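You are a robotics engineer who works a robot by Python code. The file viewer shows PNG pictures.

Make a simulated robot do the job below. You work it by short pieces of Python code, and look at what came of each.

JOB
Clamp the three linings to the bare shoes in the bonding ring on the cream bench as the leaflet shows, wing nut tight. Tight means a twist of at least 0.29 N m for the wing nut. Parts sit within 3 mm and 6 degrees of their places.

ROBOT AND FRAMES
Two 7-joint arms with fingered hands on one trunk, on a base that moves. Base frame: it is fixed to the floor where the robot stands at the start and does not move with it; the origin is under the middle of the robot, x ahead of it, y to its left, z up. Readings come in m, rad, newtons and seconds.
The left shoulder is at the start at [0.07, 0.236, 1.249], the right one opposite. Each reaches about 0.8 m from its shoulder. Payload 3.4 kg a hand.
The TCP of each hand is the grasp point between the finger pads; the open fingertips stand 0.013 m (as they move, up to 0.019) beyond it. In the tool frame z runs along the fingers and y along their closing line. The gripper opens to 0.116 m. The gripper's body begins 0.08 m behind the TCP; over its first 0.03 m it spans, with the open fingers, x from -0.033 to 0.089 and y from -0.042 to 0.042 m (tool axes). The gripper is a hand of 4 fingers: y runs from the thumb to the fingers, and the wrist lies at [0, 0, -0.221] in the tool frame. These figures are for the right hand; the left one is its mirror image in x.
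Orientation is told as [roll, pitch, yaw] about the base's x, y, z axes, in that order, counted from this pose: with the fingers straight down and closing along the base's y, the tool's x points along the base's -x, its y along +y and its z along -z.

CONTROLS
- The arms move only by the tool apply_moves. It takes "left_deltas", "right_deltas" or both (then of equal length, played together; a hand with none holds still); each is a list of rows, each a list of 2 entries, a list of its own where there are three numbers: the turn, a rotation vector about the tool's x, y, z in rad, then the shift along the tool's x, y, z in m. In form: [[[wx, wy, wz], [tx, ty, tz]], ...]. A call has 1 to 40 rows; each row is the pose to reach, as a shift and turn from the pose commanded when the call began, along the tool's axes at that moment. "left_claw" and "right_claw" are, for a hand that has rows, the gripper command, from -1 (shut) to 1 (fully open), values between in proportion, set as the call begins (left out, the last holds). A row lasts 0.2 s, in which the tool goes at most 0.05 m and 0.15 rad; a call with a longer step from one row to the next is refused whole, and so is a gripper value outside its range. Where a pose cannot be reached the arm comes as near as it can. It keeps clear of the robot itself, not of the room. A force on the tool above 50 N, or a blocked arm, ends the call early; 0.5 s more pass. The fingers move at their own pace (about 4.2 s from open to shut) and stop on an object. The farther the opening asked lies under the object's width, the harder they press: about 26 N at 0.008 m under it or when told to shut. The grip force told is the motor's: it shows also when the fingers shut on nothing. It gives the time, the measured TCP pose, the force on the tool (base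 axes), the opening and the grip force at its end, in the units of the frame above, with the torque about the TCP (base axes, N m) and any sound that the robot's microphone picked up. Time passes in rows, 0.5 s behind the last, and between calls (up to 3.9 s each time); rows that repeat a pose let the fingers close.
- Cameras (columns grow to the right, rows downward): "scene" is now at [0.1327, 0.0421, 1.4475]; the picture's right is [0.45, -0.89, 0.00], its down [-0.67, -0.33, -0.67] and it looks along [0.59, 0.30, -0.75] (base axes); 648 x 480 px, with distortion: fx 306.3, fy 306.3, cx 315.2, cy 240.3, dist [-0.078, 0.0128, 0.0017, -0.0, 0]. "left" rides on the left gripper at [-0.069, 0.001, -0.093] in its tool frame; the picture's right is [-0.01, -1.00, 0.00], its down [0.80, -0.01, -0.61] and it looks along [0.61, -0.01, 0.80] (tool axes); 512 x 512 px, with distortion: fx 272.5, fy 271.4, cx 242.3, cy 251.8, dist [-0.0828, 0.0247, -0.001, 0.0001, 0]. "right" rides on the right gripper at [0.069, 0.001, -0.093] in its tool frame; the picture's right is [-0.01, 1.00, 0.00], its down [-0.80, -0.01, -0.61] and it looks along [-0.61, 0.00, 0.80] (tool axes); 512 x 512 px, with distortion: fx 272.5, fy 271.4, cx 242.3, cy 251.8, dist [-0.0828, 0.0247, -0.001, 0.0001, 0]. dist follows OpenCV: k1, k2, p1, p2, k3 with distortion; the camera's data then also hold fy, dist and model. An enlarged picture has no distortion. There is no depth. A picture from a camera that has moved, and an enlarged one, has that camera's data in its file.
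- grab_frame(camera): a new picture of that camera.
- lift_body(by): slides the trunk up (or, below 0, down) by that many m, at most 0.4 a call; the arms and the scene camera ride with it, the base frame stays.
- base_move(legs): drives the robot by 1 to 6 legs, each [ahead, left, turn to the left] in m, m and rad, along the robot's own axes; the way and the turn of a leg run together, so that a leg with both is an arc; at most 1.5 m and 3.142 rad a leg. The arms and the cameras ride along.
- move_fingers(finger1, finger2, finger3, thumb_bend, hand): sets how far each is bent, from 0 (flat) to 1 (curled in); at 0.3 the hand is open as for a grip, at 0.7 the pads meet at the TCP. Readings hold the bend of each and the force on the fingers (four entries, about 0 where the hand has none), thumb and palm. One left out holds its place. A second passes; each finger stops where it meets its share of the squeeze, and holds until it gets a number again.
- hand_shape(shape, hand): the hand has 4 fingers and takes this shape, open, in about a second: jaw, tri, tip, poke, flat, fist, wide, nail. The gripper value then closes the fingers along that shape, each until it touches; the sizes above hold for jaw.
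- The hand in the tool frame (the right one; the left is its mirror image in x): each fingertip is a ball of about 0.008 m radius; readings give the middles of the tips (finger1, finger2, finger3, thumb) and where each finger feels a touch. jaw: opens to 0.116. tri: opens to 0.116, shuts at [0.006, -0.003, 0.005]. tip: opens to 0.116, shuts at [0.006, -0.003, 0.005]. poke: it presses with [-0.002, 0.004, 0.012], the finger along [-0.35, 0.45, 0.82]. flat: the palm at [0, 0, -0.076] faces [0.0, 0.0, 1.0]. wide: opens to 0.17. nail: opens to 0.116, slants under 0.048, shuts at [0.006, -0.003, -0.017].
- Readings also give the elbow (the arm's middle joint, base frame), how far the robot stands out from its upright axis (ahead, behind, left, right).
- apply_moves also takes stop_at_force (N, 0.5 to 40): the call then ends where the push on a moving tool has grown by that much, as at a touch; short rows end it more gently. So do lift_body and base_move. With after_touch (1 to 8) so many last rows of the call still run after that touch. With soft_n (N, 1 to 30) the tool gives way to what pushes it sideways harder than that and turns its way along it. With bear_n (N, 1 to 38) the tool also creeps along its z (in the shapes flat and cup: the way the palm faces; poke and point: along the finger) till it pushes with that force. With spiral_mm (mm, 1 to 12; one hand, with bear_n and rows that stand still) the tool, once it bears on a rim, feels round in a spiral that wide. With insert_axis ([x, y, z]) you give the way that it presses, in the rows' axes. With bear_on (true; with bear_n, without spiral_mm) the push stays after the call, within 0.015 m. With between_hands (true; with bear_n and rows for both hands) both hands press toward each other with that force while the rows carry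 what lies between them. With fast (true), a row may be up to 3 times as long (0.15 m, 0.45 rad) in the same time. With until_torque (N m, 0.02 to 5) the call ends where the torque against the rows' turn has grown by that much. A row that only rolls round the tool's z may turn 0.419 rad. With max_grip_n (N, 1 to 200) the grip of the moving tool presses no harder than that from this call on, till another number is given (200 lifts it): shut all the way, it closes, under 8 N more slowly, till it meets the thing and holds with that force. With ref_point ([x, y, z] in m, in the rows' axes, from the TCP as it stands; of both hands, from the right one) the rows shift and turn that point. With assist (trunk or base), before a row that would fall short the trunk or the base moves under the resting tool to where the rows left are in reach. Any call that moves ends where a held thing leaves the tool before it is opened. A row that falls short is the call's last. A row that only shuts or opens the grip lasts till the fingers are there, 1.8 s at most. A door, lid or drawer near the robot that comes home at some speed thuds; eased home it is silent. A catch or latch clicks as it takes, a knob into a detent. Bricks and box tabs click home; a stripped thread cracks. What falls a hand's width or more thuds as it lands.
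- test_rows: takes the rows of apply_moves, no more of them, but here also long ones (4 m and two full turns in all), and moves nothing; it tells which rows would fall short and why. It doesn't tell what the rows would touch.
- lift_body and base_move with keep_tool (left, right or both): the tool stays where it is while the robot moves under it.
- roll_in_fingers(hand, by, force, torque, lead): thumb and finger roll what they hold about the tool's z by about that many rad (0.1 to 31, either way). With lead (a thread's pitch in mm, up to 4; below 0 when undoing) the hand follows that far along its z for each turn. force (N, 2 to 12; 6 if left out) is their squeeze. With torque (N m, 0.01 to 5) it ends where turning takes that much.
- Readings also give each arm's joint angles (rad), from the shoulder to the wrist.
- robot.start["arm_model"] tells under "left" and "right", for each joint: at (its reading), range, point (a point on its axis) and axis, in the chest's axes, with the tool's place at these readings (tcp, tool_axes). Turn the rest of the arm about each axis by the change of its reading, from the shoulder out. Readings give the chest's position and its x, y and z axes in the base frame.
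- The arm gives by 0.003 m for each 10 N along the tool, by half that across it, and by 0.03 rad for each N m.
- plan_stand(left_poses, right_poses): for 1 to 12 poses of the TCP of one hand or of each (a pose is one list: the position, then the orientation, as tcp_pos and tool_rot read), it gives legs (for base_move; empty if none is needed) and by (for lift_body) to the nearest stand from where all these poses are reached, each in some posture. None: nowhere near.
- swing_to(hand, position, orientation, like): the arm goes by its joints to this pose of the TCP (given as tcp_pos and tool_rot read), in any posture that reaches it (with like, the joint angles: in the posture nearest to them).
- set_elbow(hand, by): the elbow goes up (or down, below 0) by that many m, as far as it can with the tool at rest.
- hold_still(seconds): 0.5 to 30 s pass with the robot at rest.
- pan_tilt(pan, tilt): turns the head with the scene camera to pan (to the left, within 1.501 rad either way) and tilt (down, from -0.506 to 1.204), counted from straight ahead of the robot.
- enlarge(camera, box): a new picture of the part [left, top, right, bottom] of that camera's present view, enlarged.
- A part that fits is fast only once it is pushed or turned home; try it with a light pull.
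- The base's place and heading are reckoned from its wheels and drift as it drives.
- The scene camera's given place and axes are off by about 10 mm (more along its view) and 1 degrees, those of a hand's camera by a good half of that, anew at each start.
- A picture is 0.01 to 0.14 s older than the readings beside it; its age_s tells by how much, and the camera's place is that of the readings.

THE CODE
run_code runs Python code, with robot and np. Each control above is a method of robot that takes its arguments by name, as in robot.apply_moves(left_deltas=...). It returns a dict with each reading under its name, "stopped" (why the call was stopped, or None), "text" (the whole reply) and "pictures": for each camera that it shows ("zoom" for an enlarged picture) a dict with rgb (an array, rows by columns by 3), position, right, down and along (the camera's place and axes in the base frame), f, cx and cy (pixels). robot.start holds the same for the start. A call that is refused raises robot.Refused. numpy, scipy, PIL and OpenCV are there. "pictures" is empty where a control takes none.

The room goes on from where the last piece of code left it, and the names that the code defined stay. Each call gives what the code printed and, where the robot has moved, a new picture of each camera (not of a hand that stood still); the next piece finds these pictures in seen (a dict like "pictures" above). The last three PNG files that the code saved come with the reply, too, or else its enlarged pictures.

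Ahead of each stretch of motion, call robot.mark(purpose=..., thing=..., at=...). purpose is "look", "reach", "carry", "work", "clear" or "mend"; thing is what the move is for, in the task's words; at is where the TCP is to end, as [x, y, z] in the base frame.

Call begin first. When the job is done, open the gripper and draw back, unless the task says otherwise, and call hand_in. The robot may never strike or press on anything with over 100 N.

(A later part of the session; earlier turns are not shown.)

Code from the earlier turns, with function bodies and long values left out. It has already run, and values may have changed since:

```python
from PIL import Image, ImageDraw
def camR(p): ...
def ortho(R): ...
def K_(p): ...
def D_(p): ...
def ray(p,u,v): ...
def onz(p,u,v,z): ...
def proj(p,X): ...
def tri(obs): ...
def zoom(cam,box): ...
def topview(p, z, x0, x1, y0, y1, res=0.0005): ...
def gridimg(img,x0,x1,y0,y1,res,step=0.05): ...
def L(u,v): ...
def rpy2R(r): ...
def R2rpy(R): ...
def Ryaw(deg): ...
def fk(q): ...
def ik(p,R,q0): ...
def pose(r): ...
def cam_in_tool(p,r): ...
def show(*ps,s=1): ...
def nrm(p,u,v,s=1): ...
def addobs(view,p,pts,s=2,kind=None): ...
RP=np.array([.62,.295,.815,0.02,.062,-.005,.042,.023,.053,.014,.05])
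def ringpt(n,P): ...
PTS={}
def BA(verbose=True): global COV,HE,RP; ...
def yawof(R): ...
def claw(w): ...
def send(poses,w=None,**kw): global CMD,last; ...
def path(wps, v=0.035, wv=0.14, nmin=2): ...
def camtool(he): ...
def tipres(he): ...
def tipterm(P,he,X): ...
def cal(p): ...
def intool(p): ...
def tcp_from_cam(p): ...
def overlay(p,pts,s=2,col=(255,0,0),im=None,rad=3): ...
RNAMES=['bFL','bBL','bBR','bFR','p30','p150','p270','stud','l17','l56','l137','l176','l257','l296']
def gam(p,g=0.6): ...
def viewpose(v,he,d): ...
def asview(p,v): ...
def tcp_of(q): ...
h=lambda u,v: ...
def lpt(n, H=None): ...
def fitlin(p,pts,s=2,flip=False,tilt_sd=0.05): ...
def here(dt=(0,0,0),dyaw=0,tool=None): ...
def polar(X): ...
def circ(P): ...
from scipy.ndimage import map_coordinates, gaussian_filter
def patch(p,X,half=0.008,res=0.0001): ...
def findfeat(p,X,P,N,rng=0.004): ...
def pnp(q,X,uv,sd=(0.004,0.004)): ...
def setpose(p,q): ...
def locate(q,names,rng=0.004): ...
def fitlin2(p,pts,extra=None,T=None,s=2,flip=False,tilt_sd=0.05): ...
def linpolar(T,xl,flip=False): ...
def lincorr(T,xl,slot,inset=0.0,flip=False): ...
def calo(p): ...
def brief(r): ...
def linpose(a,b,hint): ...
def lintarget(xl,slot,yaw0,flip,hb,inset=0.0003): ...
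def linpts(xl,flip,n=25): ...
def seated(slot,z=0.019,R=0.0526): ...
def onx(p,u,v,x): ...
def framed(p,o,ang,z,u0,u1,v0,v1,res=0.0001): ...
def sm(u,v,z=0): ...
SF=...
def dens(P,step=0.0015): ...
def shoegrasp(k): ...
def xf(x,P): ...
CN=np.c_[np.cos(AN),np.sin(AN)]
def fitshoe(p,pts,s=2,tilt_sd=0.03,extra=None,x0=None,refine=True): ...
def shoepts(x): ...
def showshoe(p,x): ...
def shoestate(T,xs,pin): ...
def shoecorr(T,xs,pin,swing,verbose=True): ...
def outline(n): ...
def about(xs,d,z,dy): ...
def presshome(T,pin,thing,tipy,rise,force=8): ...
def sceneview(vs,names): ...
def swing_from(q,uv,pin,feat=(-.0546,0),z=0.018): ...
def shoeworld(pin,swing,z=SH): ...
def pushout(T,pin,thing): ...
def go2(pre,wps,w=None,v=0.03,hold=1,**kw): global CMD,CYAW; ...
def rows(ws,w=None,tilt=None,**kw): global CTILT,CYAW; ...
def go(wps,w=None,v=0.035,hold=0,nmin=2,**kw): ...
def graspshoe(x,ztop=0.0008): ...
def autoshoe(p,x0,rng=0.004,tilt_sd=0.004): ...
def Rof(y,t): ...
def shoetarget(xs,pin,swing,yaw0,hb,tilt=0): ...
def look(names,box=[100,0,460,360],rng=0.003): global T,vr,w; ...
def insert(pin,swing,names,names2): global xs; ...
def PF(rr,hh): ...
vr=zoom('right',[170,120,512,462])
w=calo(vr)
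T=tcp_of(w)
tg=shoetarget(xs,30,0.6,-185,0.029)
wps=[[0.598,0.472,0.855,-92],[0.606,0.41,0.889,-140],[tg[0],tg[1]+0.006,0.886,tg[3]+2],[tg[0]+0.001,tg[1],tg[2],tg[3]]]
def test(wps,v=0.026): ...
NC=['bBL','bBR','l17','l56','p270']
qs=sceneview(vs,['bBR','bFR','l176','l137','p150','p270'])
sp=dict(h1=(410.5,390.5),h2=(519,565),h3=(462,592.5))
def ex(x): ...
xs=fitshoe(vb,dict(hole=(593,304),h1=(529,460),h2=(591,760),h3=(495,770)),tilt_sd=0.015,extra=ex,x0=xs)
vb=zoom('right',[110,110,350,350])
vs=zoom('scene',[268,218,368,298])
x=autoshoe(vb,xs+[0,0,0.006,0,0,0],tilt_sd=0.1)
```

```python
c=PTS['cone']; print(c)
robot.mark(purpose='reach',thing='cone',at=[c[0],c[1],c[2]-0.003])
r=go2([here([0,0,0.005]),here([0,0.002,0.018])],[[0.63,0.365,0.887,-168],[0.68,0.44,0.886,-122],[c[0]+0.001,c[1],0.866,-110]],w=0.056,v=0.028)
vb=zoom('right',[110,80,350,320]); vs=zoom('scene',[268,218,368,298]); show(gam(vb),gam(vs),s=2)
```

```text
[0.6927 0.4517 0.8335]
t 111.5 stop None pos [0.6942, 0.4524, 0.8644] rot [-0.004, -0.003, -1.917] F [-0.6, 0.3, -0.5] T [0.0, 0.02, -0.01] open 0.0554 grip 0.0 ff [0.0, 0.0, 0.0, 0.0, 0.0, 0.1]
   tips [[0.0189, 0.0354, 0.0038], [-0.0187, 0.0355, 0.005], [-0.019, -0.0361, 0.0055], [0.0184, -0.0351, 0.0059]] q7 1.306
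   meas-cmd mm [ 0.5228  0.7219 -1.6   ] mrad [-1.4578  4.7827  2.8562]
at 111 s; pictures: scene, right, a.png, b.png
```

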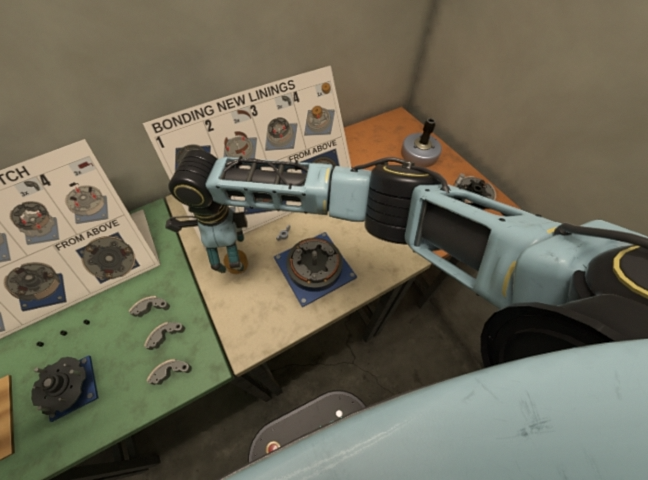

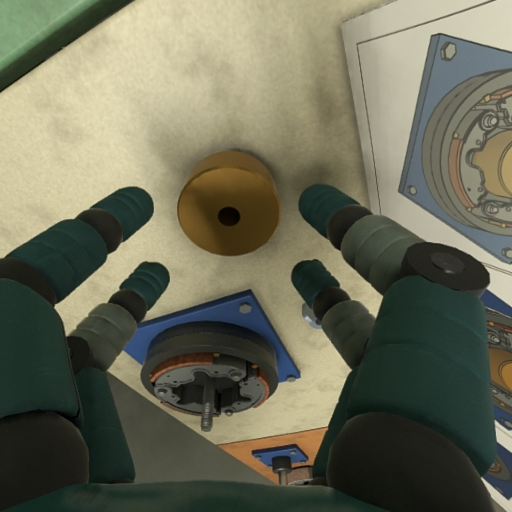

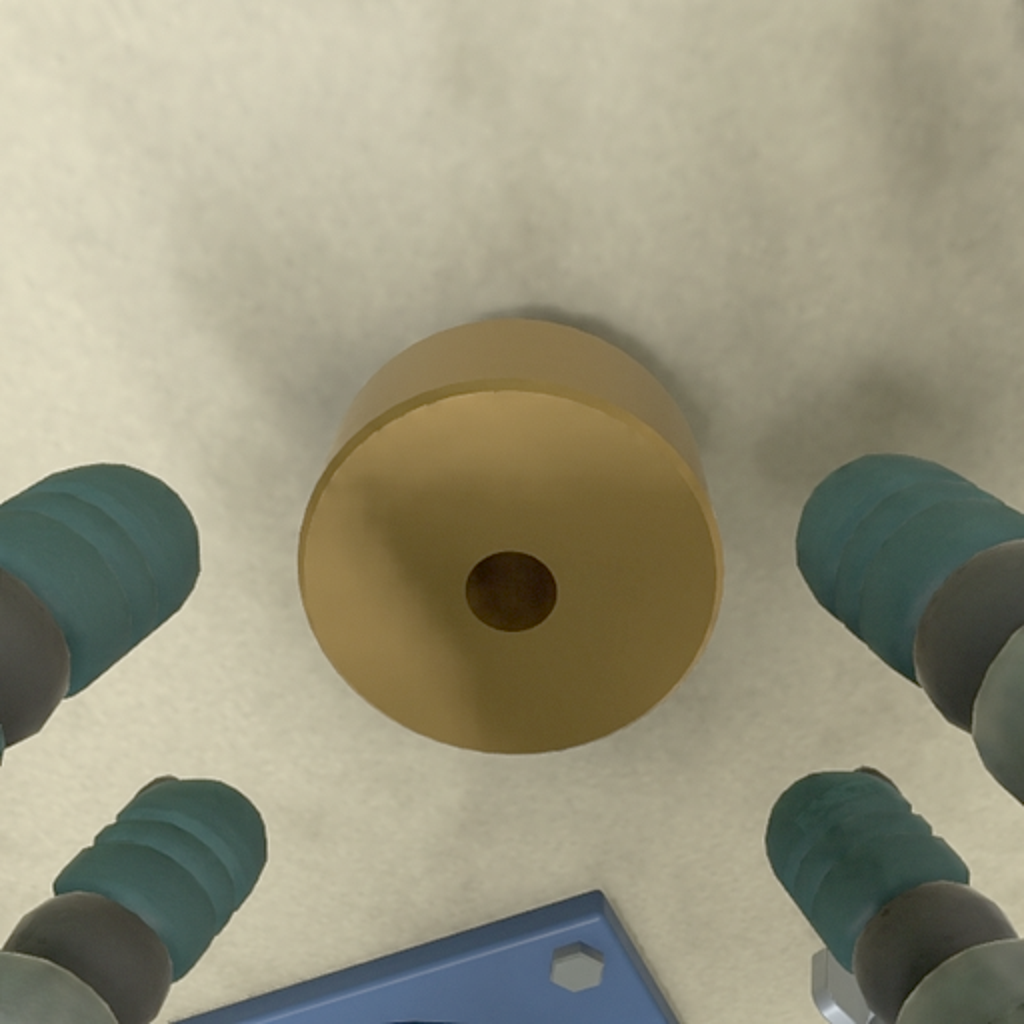

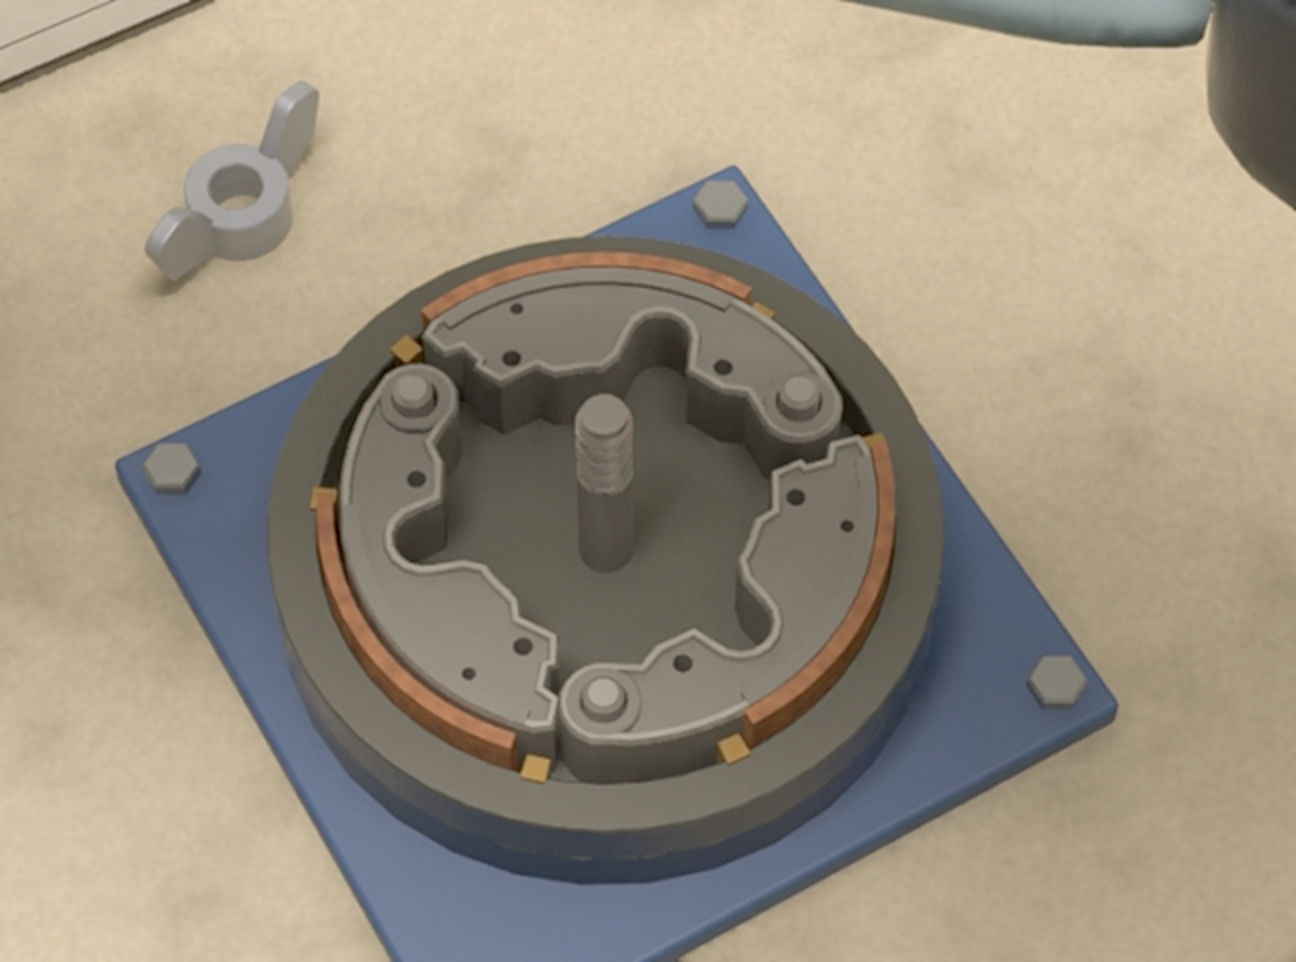

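```python
def conefit(p,z0,rng=0.006):
    q=intool(p); F,s=findfeat(q,np.array([0,0,z0]),CN*0.0056,CN,rng); o=q['position']; best=[]
    g=np.sqrt(gaussian_filter(p['rgb'].astype(float),(0.8,0.8,0))+4); A=np.linspace(0,2*np.pi,180,endpoint=False); C=np.c_[np.cos(A),np.sin(A),0*A]
    for z in np.arange(z0-0.008,z0+0.008,0.0001):
        X=o+(F-o)*(z-o[2])/(F[2]-o[2]); v=[]
        for rr in(0.02555,0.02585):
            uv=proj(q,X+C*rr+[0,0,0.0007]); v.append(np.stack([map_coordinates(g[...,k],[uv[:,1],uv[:,0]],order=1) for k in range(3)],1))
        best.append((np.linalg.norm(v[0]-v[1],axis=1).mean(),X))
    sc,X=max(best,key=lambda b:b[0]); print('cone top in tool mm',X*1e3,'scores',round(s,2),round(sc,2)); return X
X=conefit(vb,0.031); print('hole r',np.linalg.norm(onz(intool(vb),*h(465,593),X[2])-onz(intool(vb),*h(557.5,593),X[2]))/2)
qs=sceneview(vs,['bBL','bFR','bBR','p150','p30','p270','l176','l137']); print('stud r',np.linalg.norm(onz(qs,*h(575,435),RP[2]+0.046)-onz(qs,*h(633.5,435),RP[2]+0.046))/2)
assert np.abs(X[:2]).max()<0.005
a=here(tool=[X[0]*.8,X[1]*.8,0])
r=go([[a[0],a[1],a[2]-0.012,a[3]],[a[0],a[1],a[2]-(X[2]+0.002),a[3]]],v=0.01,w=0.05)
X=conefit(zoom('right',[110,110,350,350]),-0.002); assert np.abs(X[:2]).max()<0.004
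r=go([here(tool=[X[0]*0.7,X[1]*0.7,np.clip(X[2]+0.002,-0.002,0.002)])],w=0,hold=3,max_grip_n=10)
vb=zoom('right',[110,110,350,350]); Xc=conefit(vb,-0.002); show(gam(vb),s=2)
```

```text
cone top in tool mm [-1.1746 -0.6786 30.6   ] scores 1.06 1.31
hole r 0.005612488409099277
{'bBL': (0.64, [0.1, 0.2]), 'bFR': (0.6, [0.0, 0.2]), 'bBR': (0.52, [0.1, -0.1]), 'p150': (0.8, [-0.0, -0.1]), 'p30': (0.52, [0.0, 0.1]), 'p270': (0.54, [-0.1, -0.0]), 'l176': (0.91, [0.0, -0.1]), 'l137': (0.97, [-0.1, -0.1])}
stud r 0.0051608349008512595
t 112.9 stop None pos [0.6935, 0.4529, 0.8318] rot [-0.002, -0.003, -1.919] F [1.2, 0.3, 0.0] T [0.0, -0.01, 0.0] open 0.0502 grip 0.1 ff [0.1, 0.1, 0.0, 0.0, 0.0, 0.1]
   tips [[0.0189, 0.0333, 0.0035], [-0.0184, 0.0323, 0.0044], [-0.0193, -0.0332, 0.0048], [0.019, -0.0335, 0.0041]] q7 1.276
   meas-cmd mm [ 0.6544  1.9192 -1.6   ] mrad [-2.1363  2.9045  0.8592]
cone top in tool mm [-2.4365 -1.0928 -0.8   ] scores 0.97 1.83
t 114.2 stop None pos [0.692, 0.4501, 0.8307] rot [-0.002, -0.001, -1.919] F [-0.4, 0.51, 0.61] T [0.01, -0.01, 0.03] open 0.0349 grip 7.3 ff [8.0, 7.3, 7.5, 0.0, 8.0, 0.1]
   tips [[0.0187, 0.0239, 0.004], [-0.0187, 0.0235, 0.0042], [-0.0192, -0.0253, 0.0051], [0.0188, -0.0244, 0.0042]] q7 1.278
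    {'right_touch': [[0.0146, 0.021, 0.0054], [-0.0163, 0.02, 0.0041], [-0.0157, -0.0213, 0.0052], [0.0155, -0.021, 0.0048]]}
   meas-cmd mm [ 0.4566  0.4603 -1.5   ] mrad [-0.2566  2.2213  0.8612]
cone top in tool mm [-0.1235 -0.2931 -2.1   ] scores 1.15 1.52
at 114 s; pictures: scene, right, a.png
```

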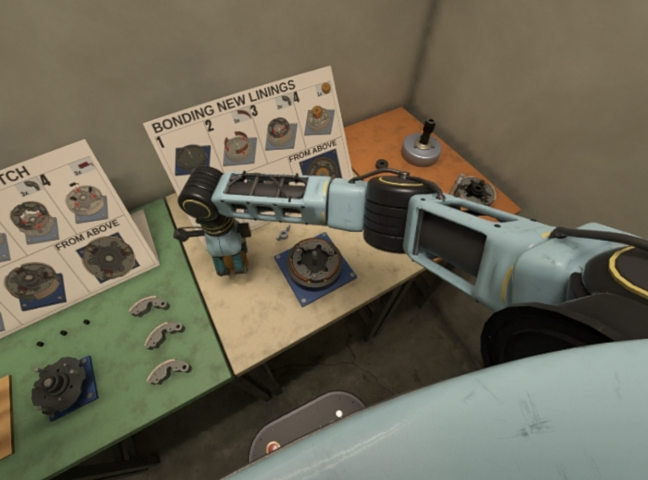

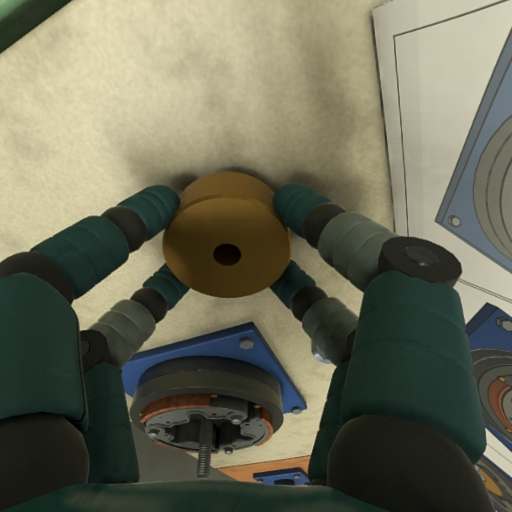

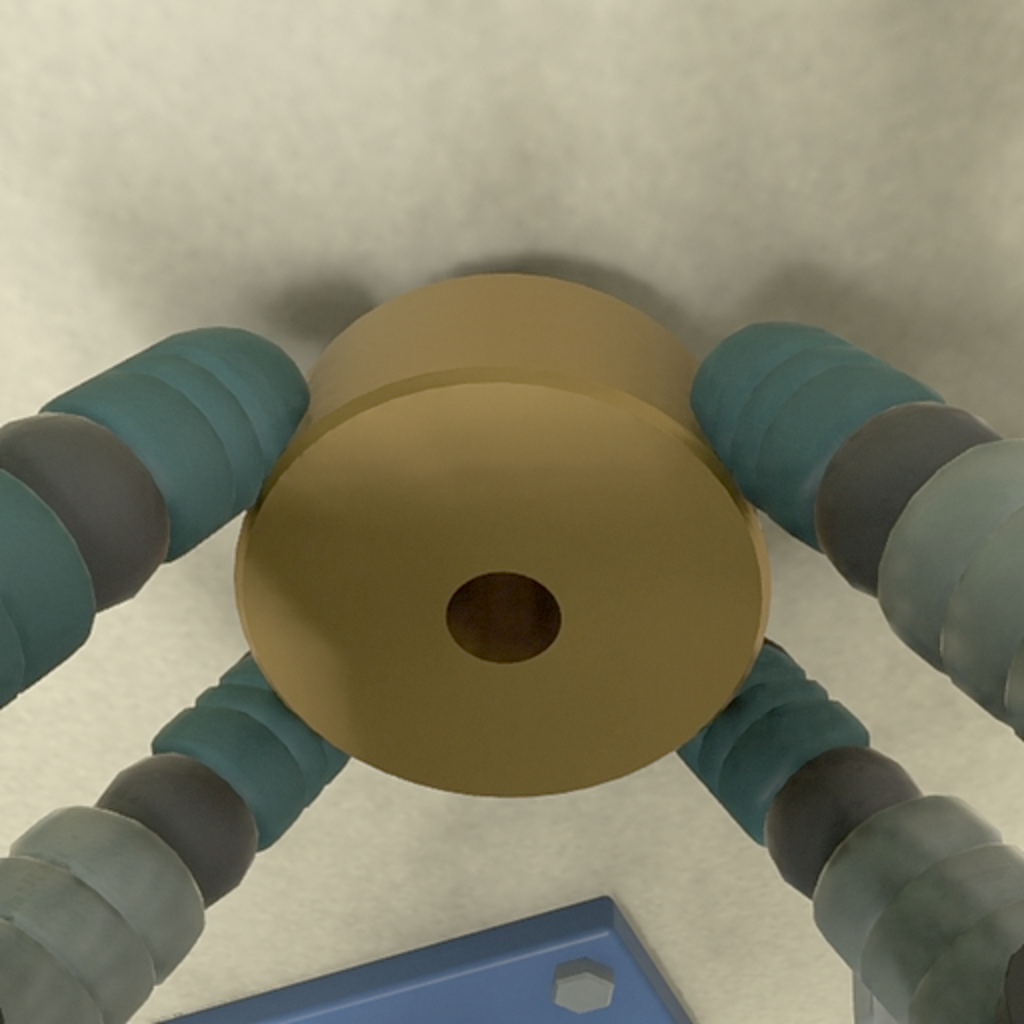

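```python
robot.mark(purpose='carry',thing='cone onto the stud',at=[RP[0],RP[1],0.857])
r=go2([here([0,0,0.005])],[[0.68,0.43,0.885,-106],[0.635,0.335,0.921,-93],[RP[0]+0.002,RP[1]+0.003,0.919,-87],[RP[0]+0.001,RP[1]+0.001,0.9075,-87]],v=0.024)
vb=zoom('right',[110,110,350,350]); vs=zoom('scene',[268,218,368,298]); vr=zoom('right',[90,20,390,320])
show(gam(vr),gam(vs),s=2)
```

```text
t 117.2 stop None pos [0.6133, 0.297, 0.9092] rot [-0.002, -0.003, -1.52] F [0.3, -0.4, -5.0] T [-0.03, 0.01, 0.02] open 0.0355 grip 10.0 ff [8.8, 8.8, 8.4, 0.0, 9.0, 0.0]
   tips [[0.0187, 0.0239, 0.004], [-0.0187, 0.0235, 0.0042], [-0.0192, -0.0246, 0.0035], [0.0188, -0.0244, 0.0042]] q7 0.977
    {'right_touch': [[0.0156, 0.0215, 0.0058], [-0.0156, 0.0192, 0.0044], [-0.0148, -0.0197, 0.0039], [0.0157, -0.0202, 0.0042]]}
   meas-cmd mm [2.2047 1.6674 1.7   ] mrad [-3.0991  1.8427 -1.5665]
at 117 s; pictures: scene, right, a.png, b.png
```

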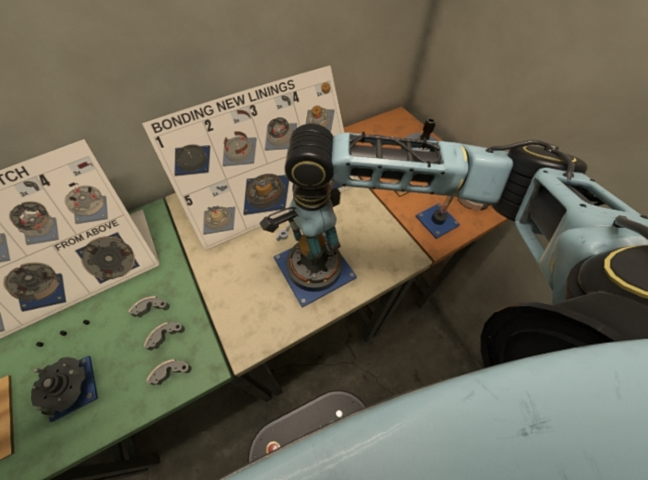

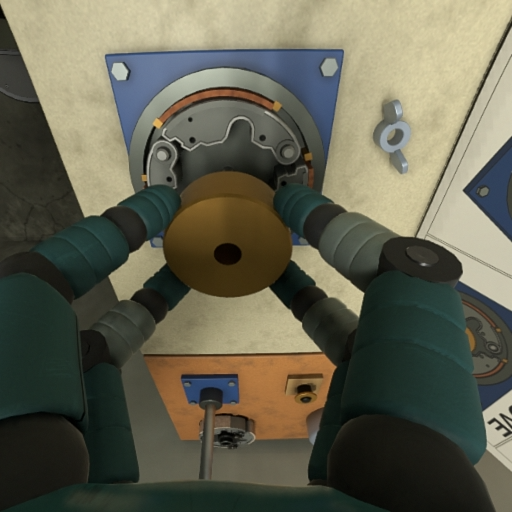

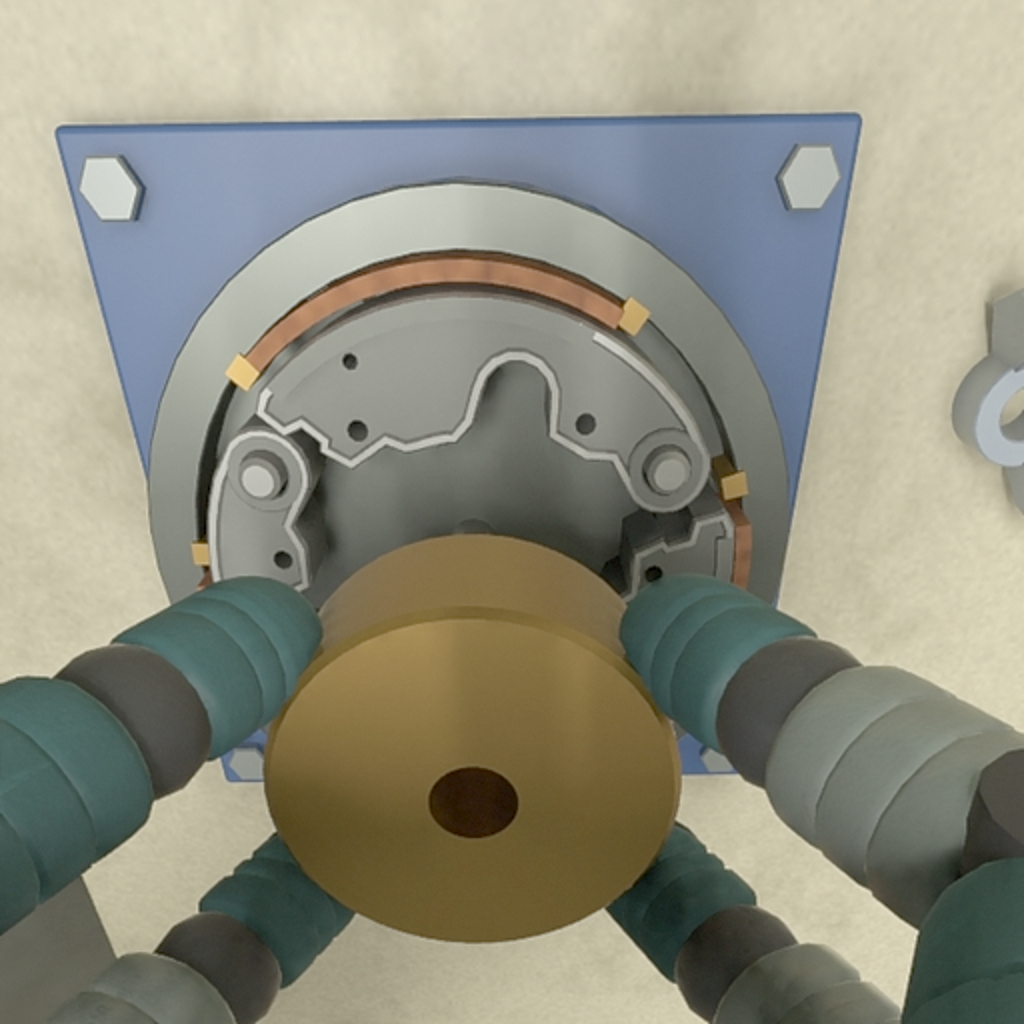

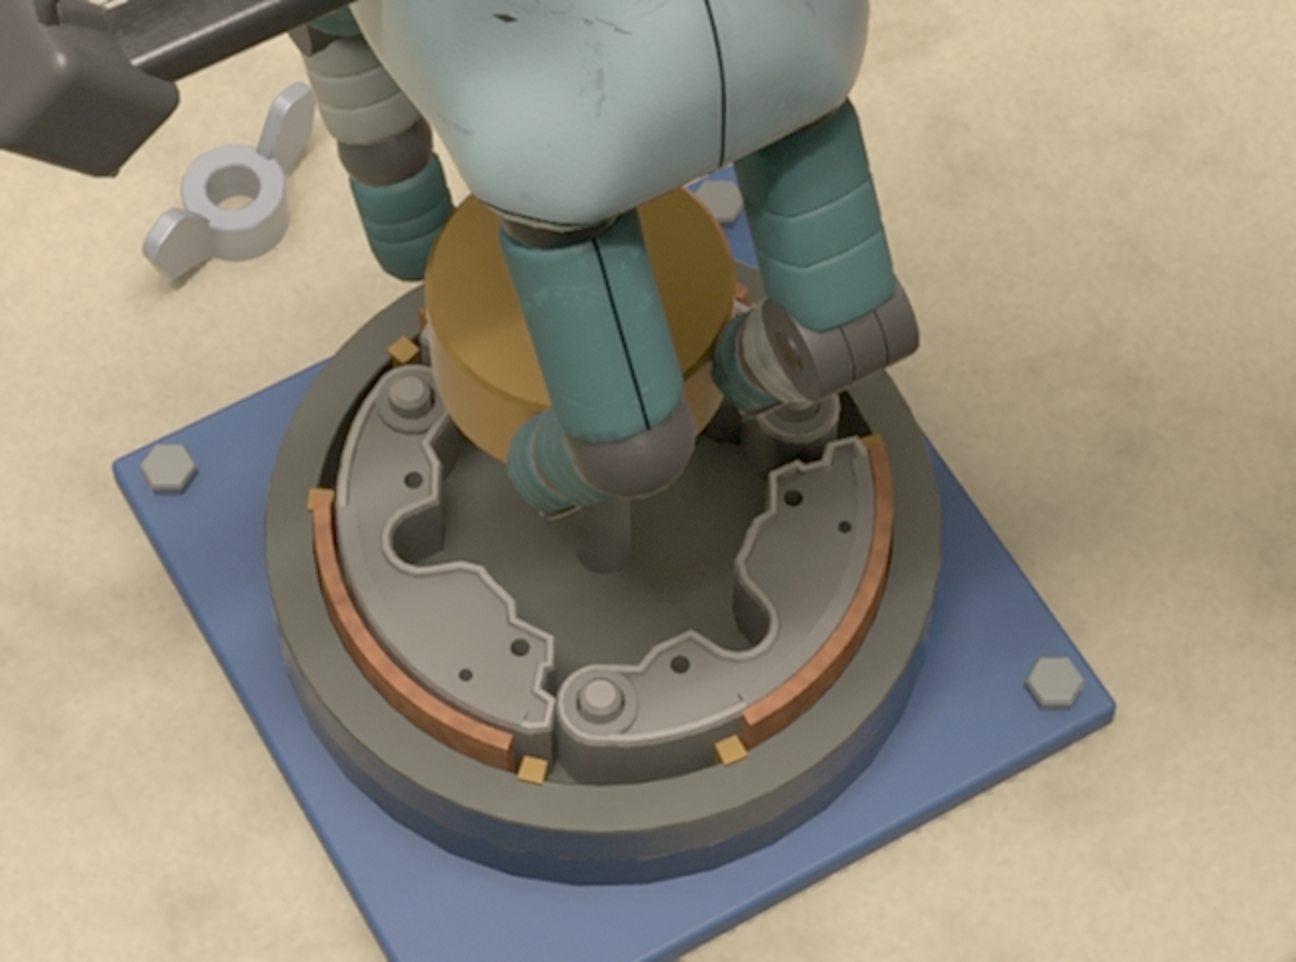

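```python
vnut=zoom('right',[345,90,441,186])
NK=['bFL','bBL','l137','l56','l17','p150','p30']; BK=[90,20,390,320]
OFF=np.array([0,-0.001,0]); look(NK,BK); OFF=T[0]-tcp_of(cal(vr))[0]; vnut=setpose(vnut,w)
Xc=conefit(vb,-0.002)
def conecorr():
    b=T[0]+T[1]@(Xc+[0,0,0.034]); t=T[0]+T[1]@Xc; print('bottom',(b-RP[:3])*1e3,'top',(t-RP[:3])*1e3); d=RP[:3]-(0.8*b+0.2*t); d[2]=RP[2]-b[2]; return d
d=conecorr(); dz=-d[2]-0.0522
assert np.abs(d[:2]).max()<0.004
r=rows([here([d[0]*.8,d[1]*.8,-dz*.6]),here([d[0]*.8,d[1]*.8,-dz])])
look(NK,BK); d=conecorr()
assert np.abs(d[:2]).max()<0.0015
r=rows([here([d[0]*.7,d[1]*.7,-z]) for z in (0.0006,0.002,0.0035,0.0055,0.008,0.012)],stop_at_force=4)
look(NK,BK); d=conecorr()
```

```text
{'bFL': (1.2, [0.1, 0.1]), 'bBL': (1.04, [-0.1, -0.1]), 'l137': (1.0, [-0.2, 0.1]), 'l56': (0.86, [-0.0, -0.0]), 'l17': (0.95, [0.2, 0.2]), 'p150': (1.04, [0.1, -0.1]), 'p30': (0.75, [-0.0, -0.1])}
cone top in tool mm [ 0.0238 -0.1067 -1.9   ] scores 1.22 1.72
bottom [ 3.1292  1.8758 57.7674] top [ 3.1391  1.9257 91.7674]
t 118.1 stop None pos [0.6079, 0.2931, 0.9025] rot [-0.002, -0.003, -1.52] F [0.1, 0.4, -5.4] T [0.0, -0.01, 0.01] open 0.0348 grip 9.8 ff [8.9, 8.6, 8.0, 0.0, 9.2, 0.0]
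   tips [[0.0187, 0.0239, 0.004], [-0.0192, 0.0235, 0.0053], [-0.0192, -0.0243, 0.0048], [0.0188, -0.0244, 0.0042]] q7 0.977
    {'right_touch': [[0.0145, 0.0214, 0.0047], [-0.0166, 0.0203, 0.0037], [-0.015, -0.0204, 0.0054], [0.0162, -0.02, 0.0041]]}
   meas-cmd mm [-0.6904 -0.724   0.5674] mrad [-3.0991  1.8427 -1.5665]
{'bFL': (1.28, [0.0, 0.0]), 'bBL': (1.04, [-0.1, -0.1]), 'l137': (1.08, [-0.2, -0.0]), 'l56': (0.81, [-0.1, -0.1]), 'l17': (1.03, [0.1, 0.2]), 'p150': (1.1, [0.3, 0.0]), 'p30': (0.85, [-0.0, 0.1])}
bottom [-0.9677 -0.2932 50.5998] top [-0.9795 -0.2515 84.5998]
t 119.9 stop None pos [0.6115, 0.2944, 0.8901] rot [-0.002, -0.003, -1.52] F [-0.1, 0.6, -5.1] T [-0.01, 0.0, -0.03] open 0.0352 grip 9.7 ff [8.8, 8.9, 9.1, 0.0, 9.4, 0.0]
   tips [[0.0194, 0.0247, 0.0038], [-0.0197, 0.0239, 0.0041], [-0.0193, -0.0247, 0.0038], [0.0188, -0.0244, 0.0042]] q7 0.967
    {'right_touch': [[0.0155, 0.0211, 0.0039], [-0.0165, 0.0203, 0.0038], [-0.0151, -0.0211, 0.0037], [0.0159, -0.0214, 0.0041]]}
   meas-cmd mm [2.2306 0.3766 0.1674] mrad [-3.0991  1.8427 -1.5665]
{'bFL': (1.25, [-0.1, 0.1]), 'bBL': (1.04, [-0.0, 0.1]), 'l137': (1.01, [0.0, -0.1]), 'l56': (0.78, [-0.0, -0.2]), 'l17': (1.01, [0.3, 0.2]), 'p150': (1.05, [0.1, -0.0]), 'p30': (0.88, [-0.3, -0.1])}
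bottom [ 0.7438 -0.1547 38.2477] top [ 0.768  -0.102  72.2476]
at 120 s; pictures: scene, right, 258_zoom.png, 260_zoom.png, 262_zoom.png
```

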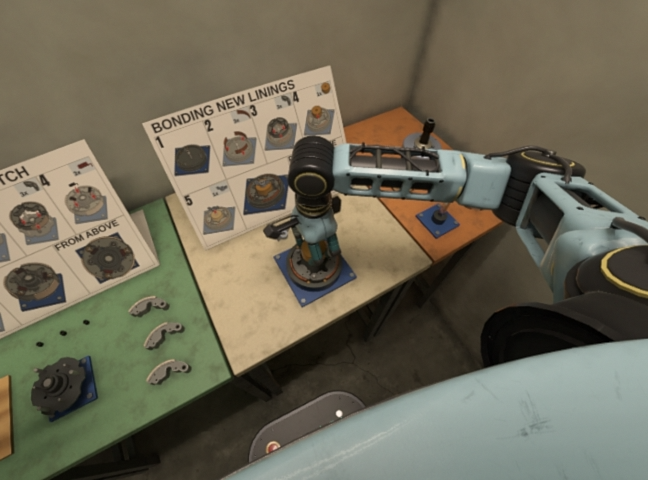

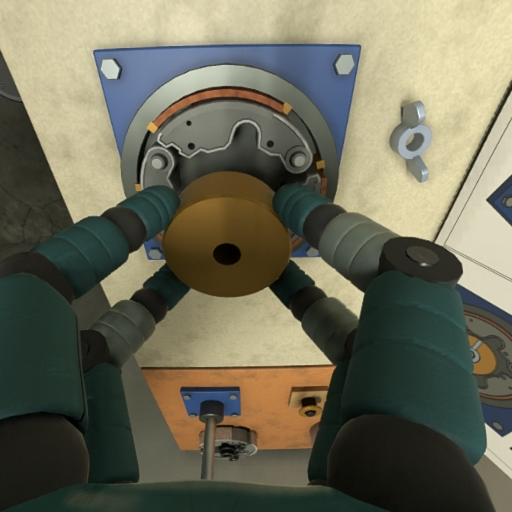

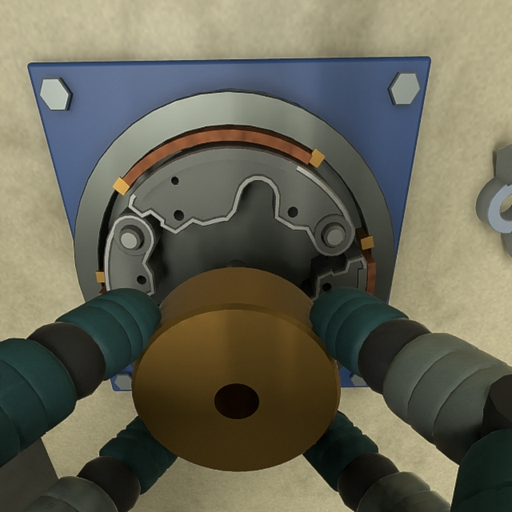

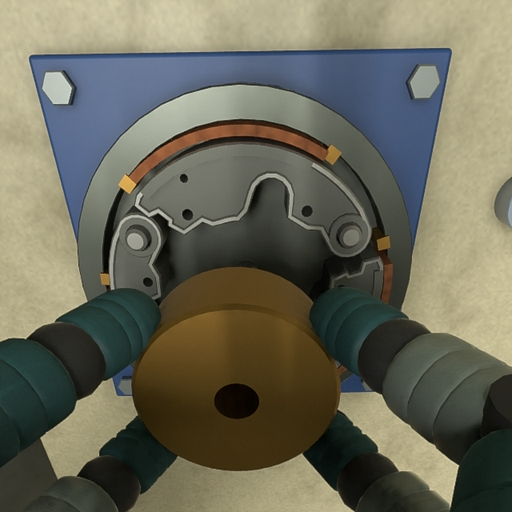

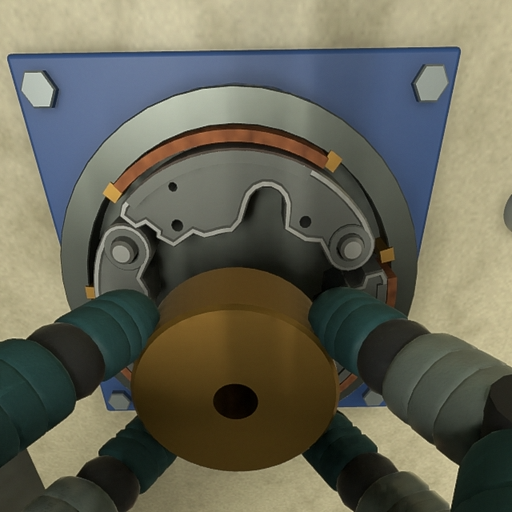

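```python
r=rows([here([-0.0004,0.0001,-z]) for z in (0.004,0.009,0.014,0.018,0.022,0.025,0.028,0.030,0.032,0.034,0.036,0.038,0.0395)],stop_at_force=10)
look(['bFL','bBL','l137','l56','l17'],[60,20,400,360]); vb=zoom('right',[110,110,350,350]); d=conecorr()
vs=zoom('scene',[268,218,368,298]); show(gam(vr),gam(vs),s=2)
```

```text
t 123.1 stop None pos [0.6103, 0.2938, 0.8533] rot [-0.001, -0.003, -1.52] F [1.3, -0.5, 0.7] T [-0.04, -0.04, -0.02] open 0.0354 grip 9.8 ff [11.4, 10.1, 11.9, 0.1, 9.1, 0.0]
   tips [[0.0194, 0.0247, 0.0038], [-0.0197, 0.0239, 0.0041], [-0.0193, -0.0247, 0.0038], [0.0188, -0.0244, 0.0042]] q7 0.946
    {'right_touch': [[0.0155, 0.0219, 0.0064], [-0.0164, 0.0203, 0.0049], [-0.0157, -0.0217, 0.0059], [0.0162, -0.0216, 0.0039]]}
   meas-cmd mm [ 1.4306 -0.3234  2.8674] mrad [-3.0476  0.844  -1.565 ]
{'bFL': (1.14, [0.2, -0.0]), 'bBL': (0.95, [-0.1, -0.3]), 'l137': (0.9, [-0.1, -0.2]), 'l56': (0.71, [-0.1, 0.4]), 'l17': (0.94, [0.2, 0.1])}
bottom [-0.3755 -0.284   1.5292] top [-0.4224 -0.2311 35.5292]
at 123 s; pictures: scene, right, a.png, b.png
```

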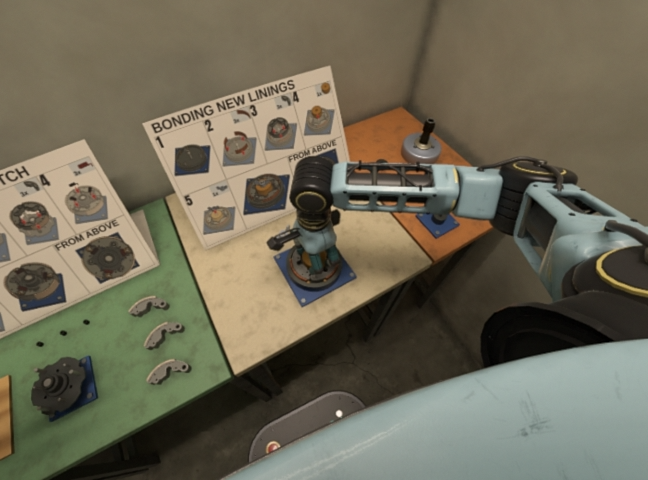

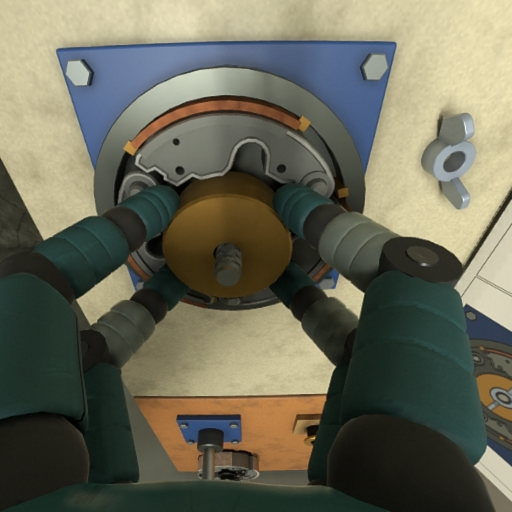

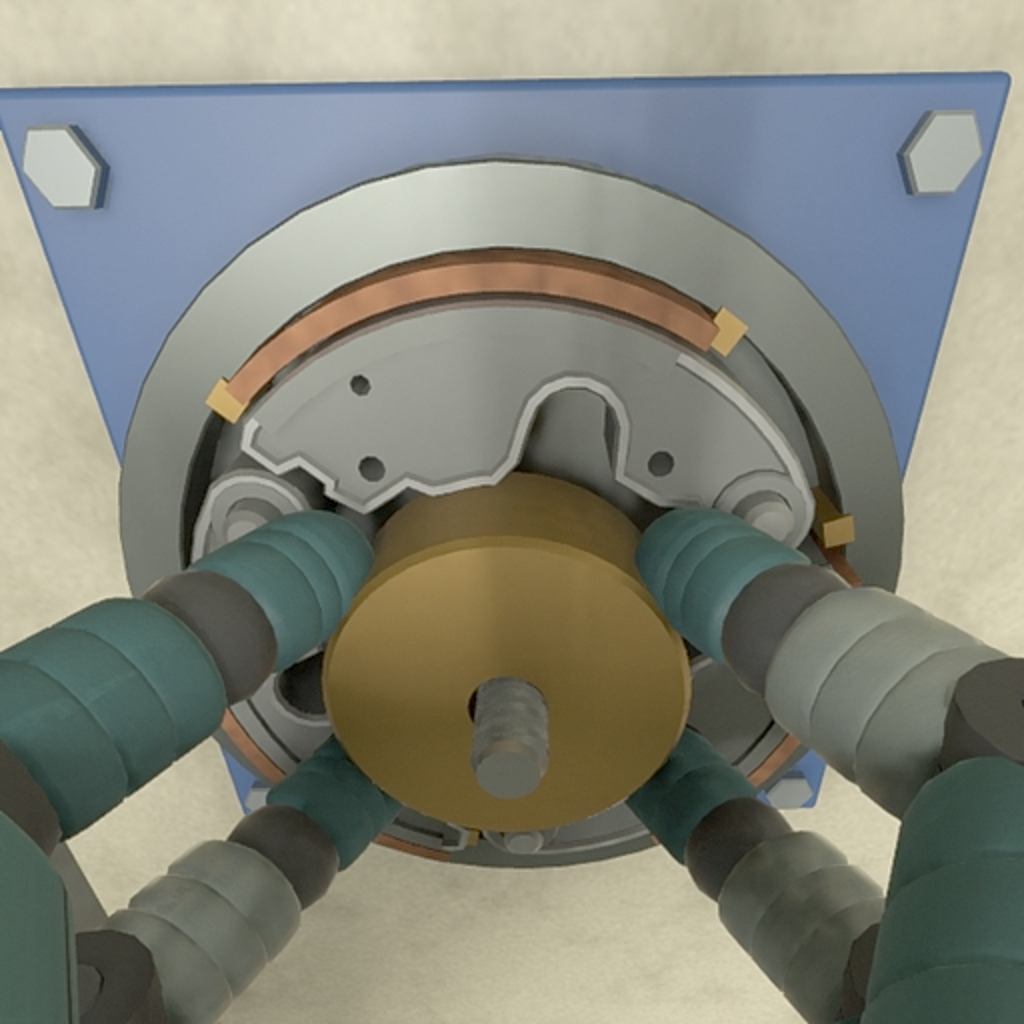

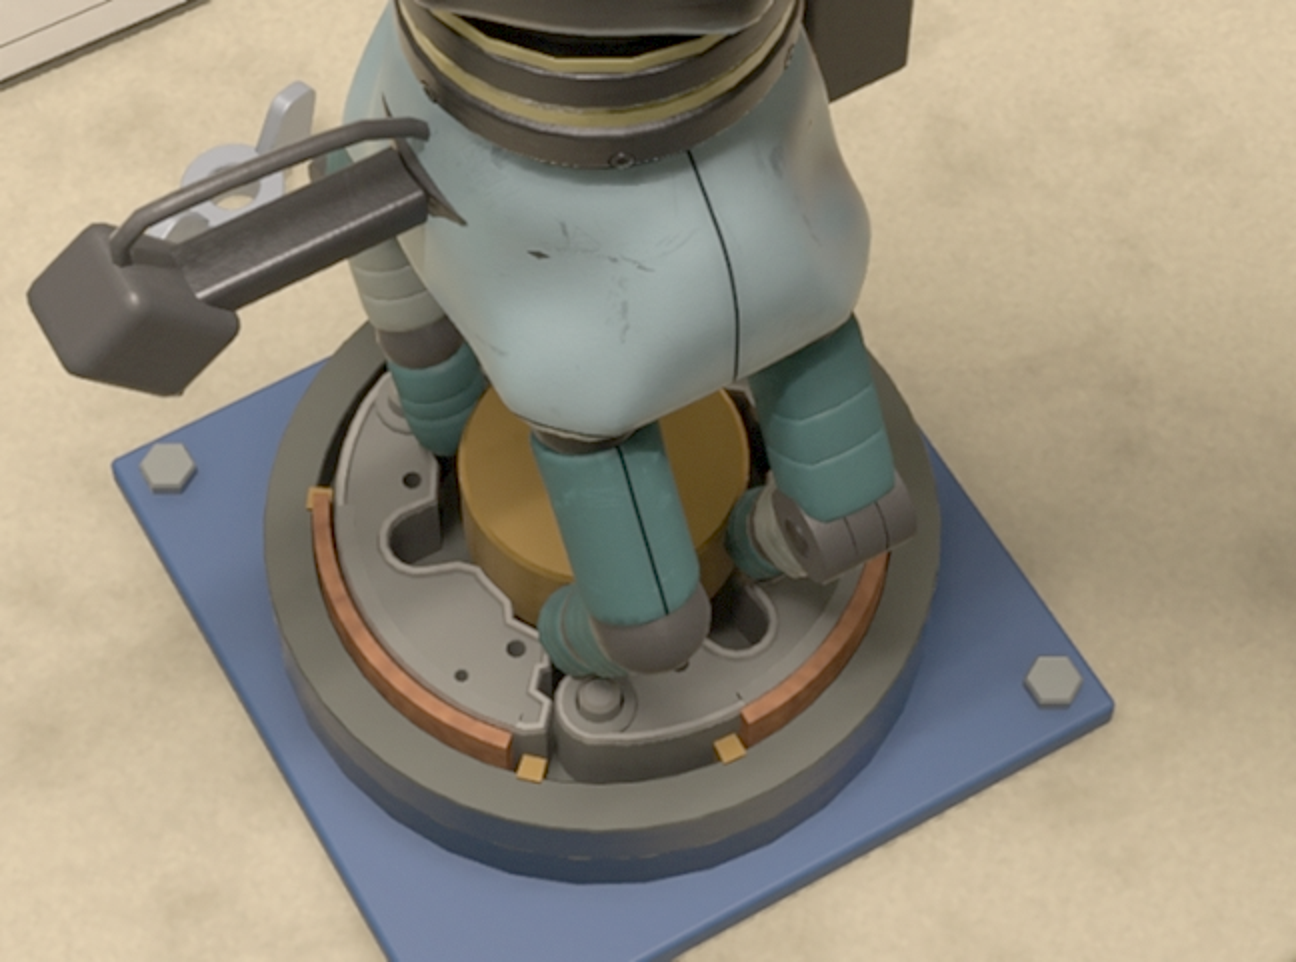

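```python
robot.mark(purpose='clear',thing='cone',at=here()[:3])
r=rows([here([0,0,0.0005])],w=0.046)
look(['bFL','bBL','l137','l56','l17'],[60,20,400,360]); vb=zoom('right',[110,110,350,350])
vn2=setpose(zoom('right',[390,100,510,220]),w)
q=setpose(vb,w); q['rgb']=gam(vb)
A=np.linspace(0,2*np.pi,90,endpoint=False); C3=np.c_[np.cos(A),np.sin(A),0*A]
show(overlay(q,np.vstack([RP[:3]+C3*0.025+[0,0,0.0355],RP[:3]+C3[::3]*0.0056+[0,0,0.0355]]),rad=1),Image.fromarray(gam(vnut)).resize((1024,1024),Image.BICUBIC),Image.fromarray(gam(vn2)).resize((1024,1024),Image.BICUBIC))
```

```text
t 125.1 stop None pos [0.6105, 0.2947, 0.8536] rot [-0.001, -0.001, -1.52] F [0.9, 0.0, 3.0] T [0.07, 0.02, -0.03] open 0.0439 grip 0.1 ff [4.0, 0.1, 0.1, 0.0, 5.3, 0.0]
   tips [[0.0186, 0.028, 0.0034], [-0.0188, 0.0315, 0.0039], [-0.0193, -0.0307, 0.0037], [0.0186, -0.0279, 0.0044]] q7 0.941
    {'right_touch': [[0.0208, 0.0309, 0.0097], None, None, [0.0213, -0.0318, 0.0098]]}
   meas-cmd mm [1.6306 0.5766 2.6674] mrad [-1.0502  0.9471 -1.5641]
{'bFL': (1.19, [0.1, -0.0]), 'bBL': (1.0, [-0.2, -0.2]), 'l137': (0.95, [-0.0, 0.1]), 'l56': (0.71, [-0.0, 0.0]), 'l17': (0.96, [0.1, 0.1])}
at 125 s; pictures: scene, right, a.png, b.png, c.png
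```

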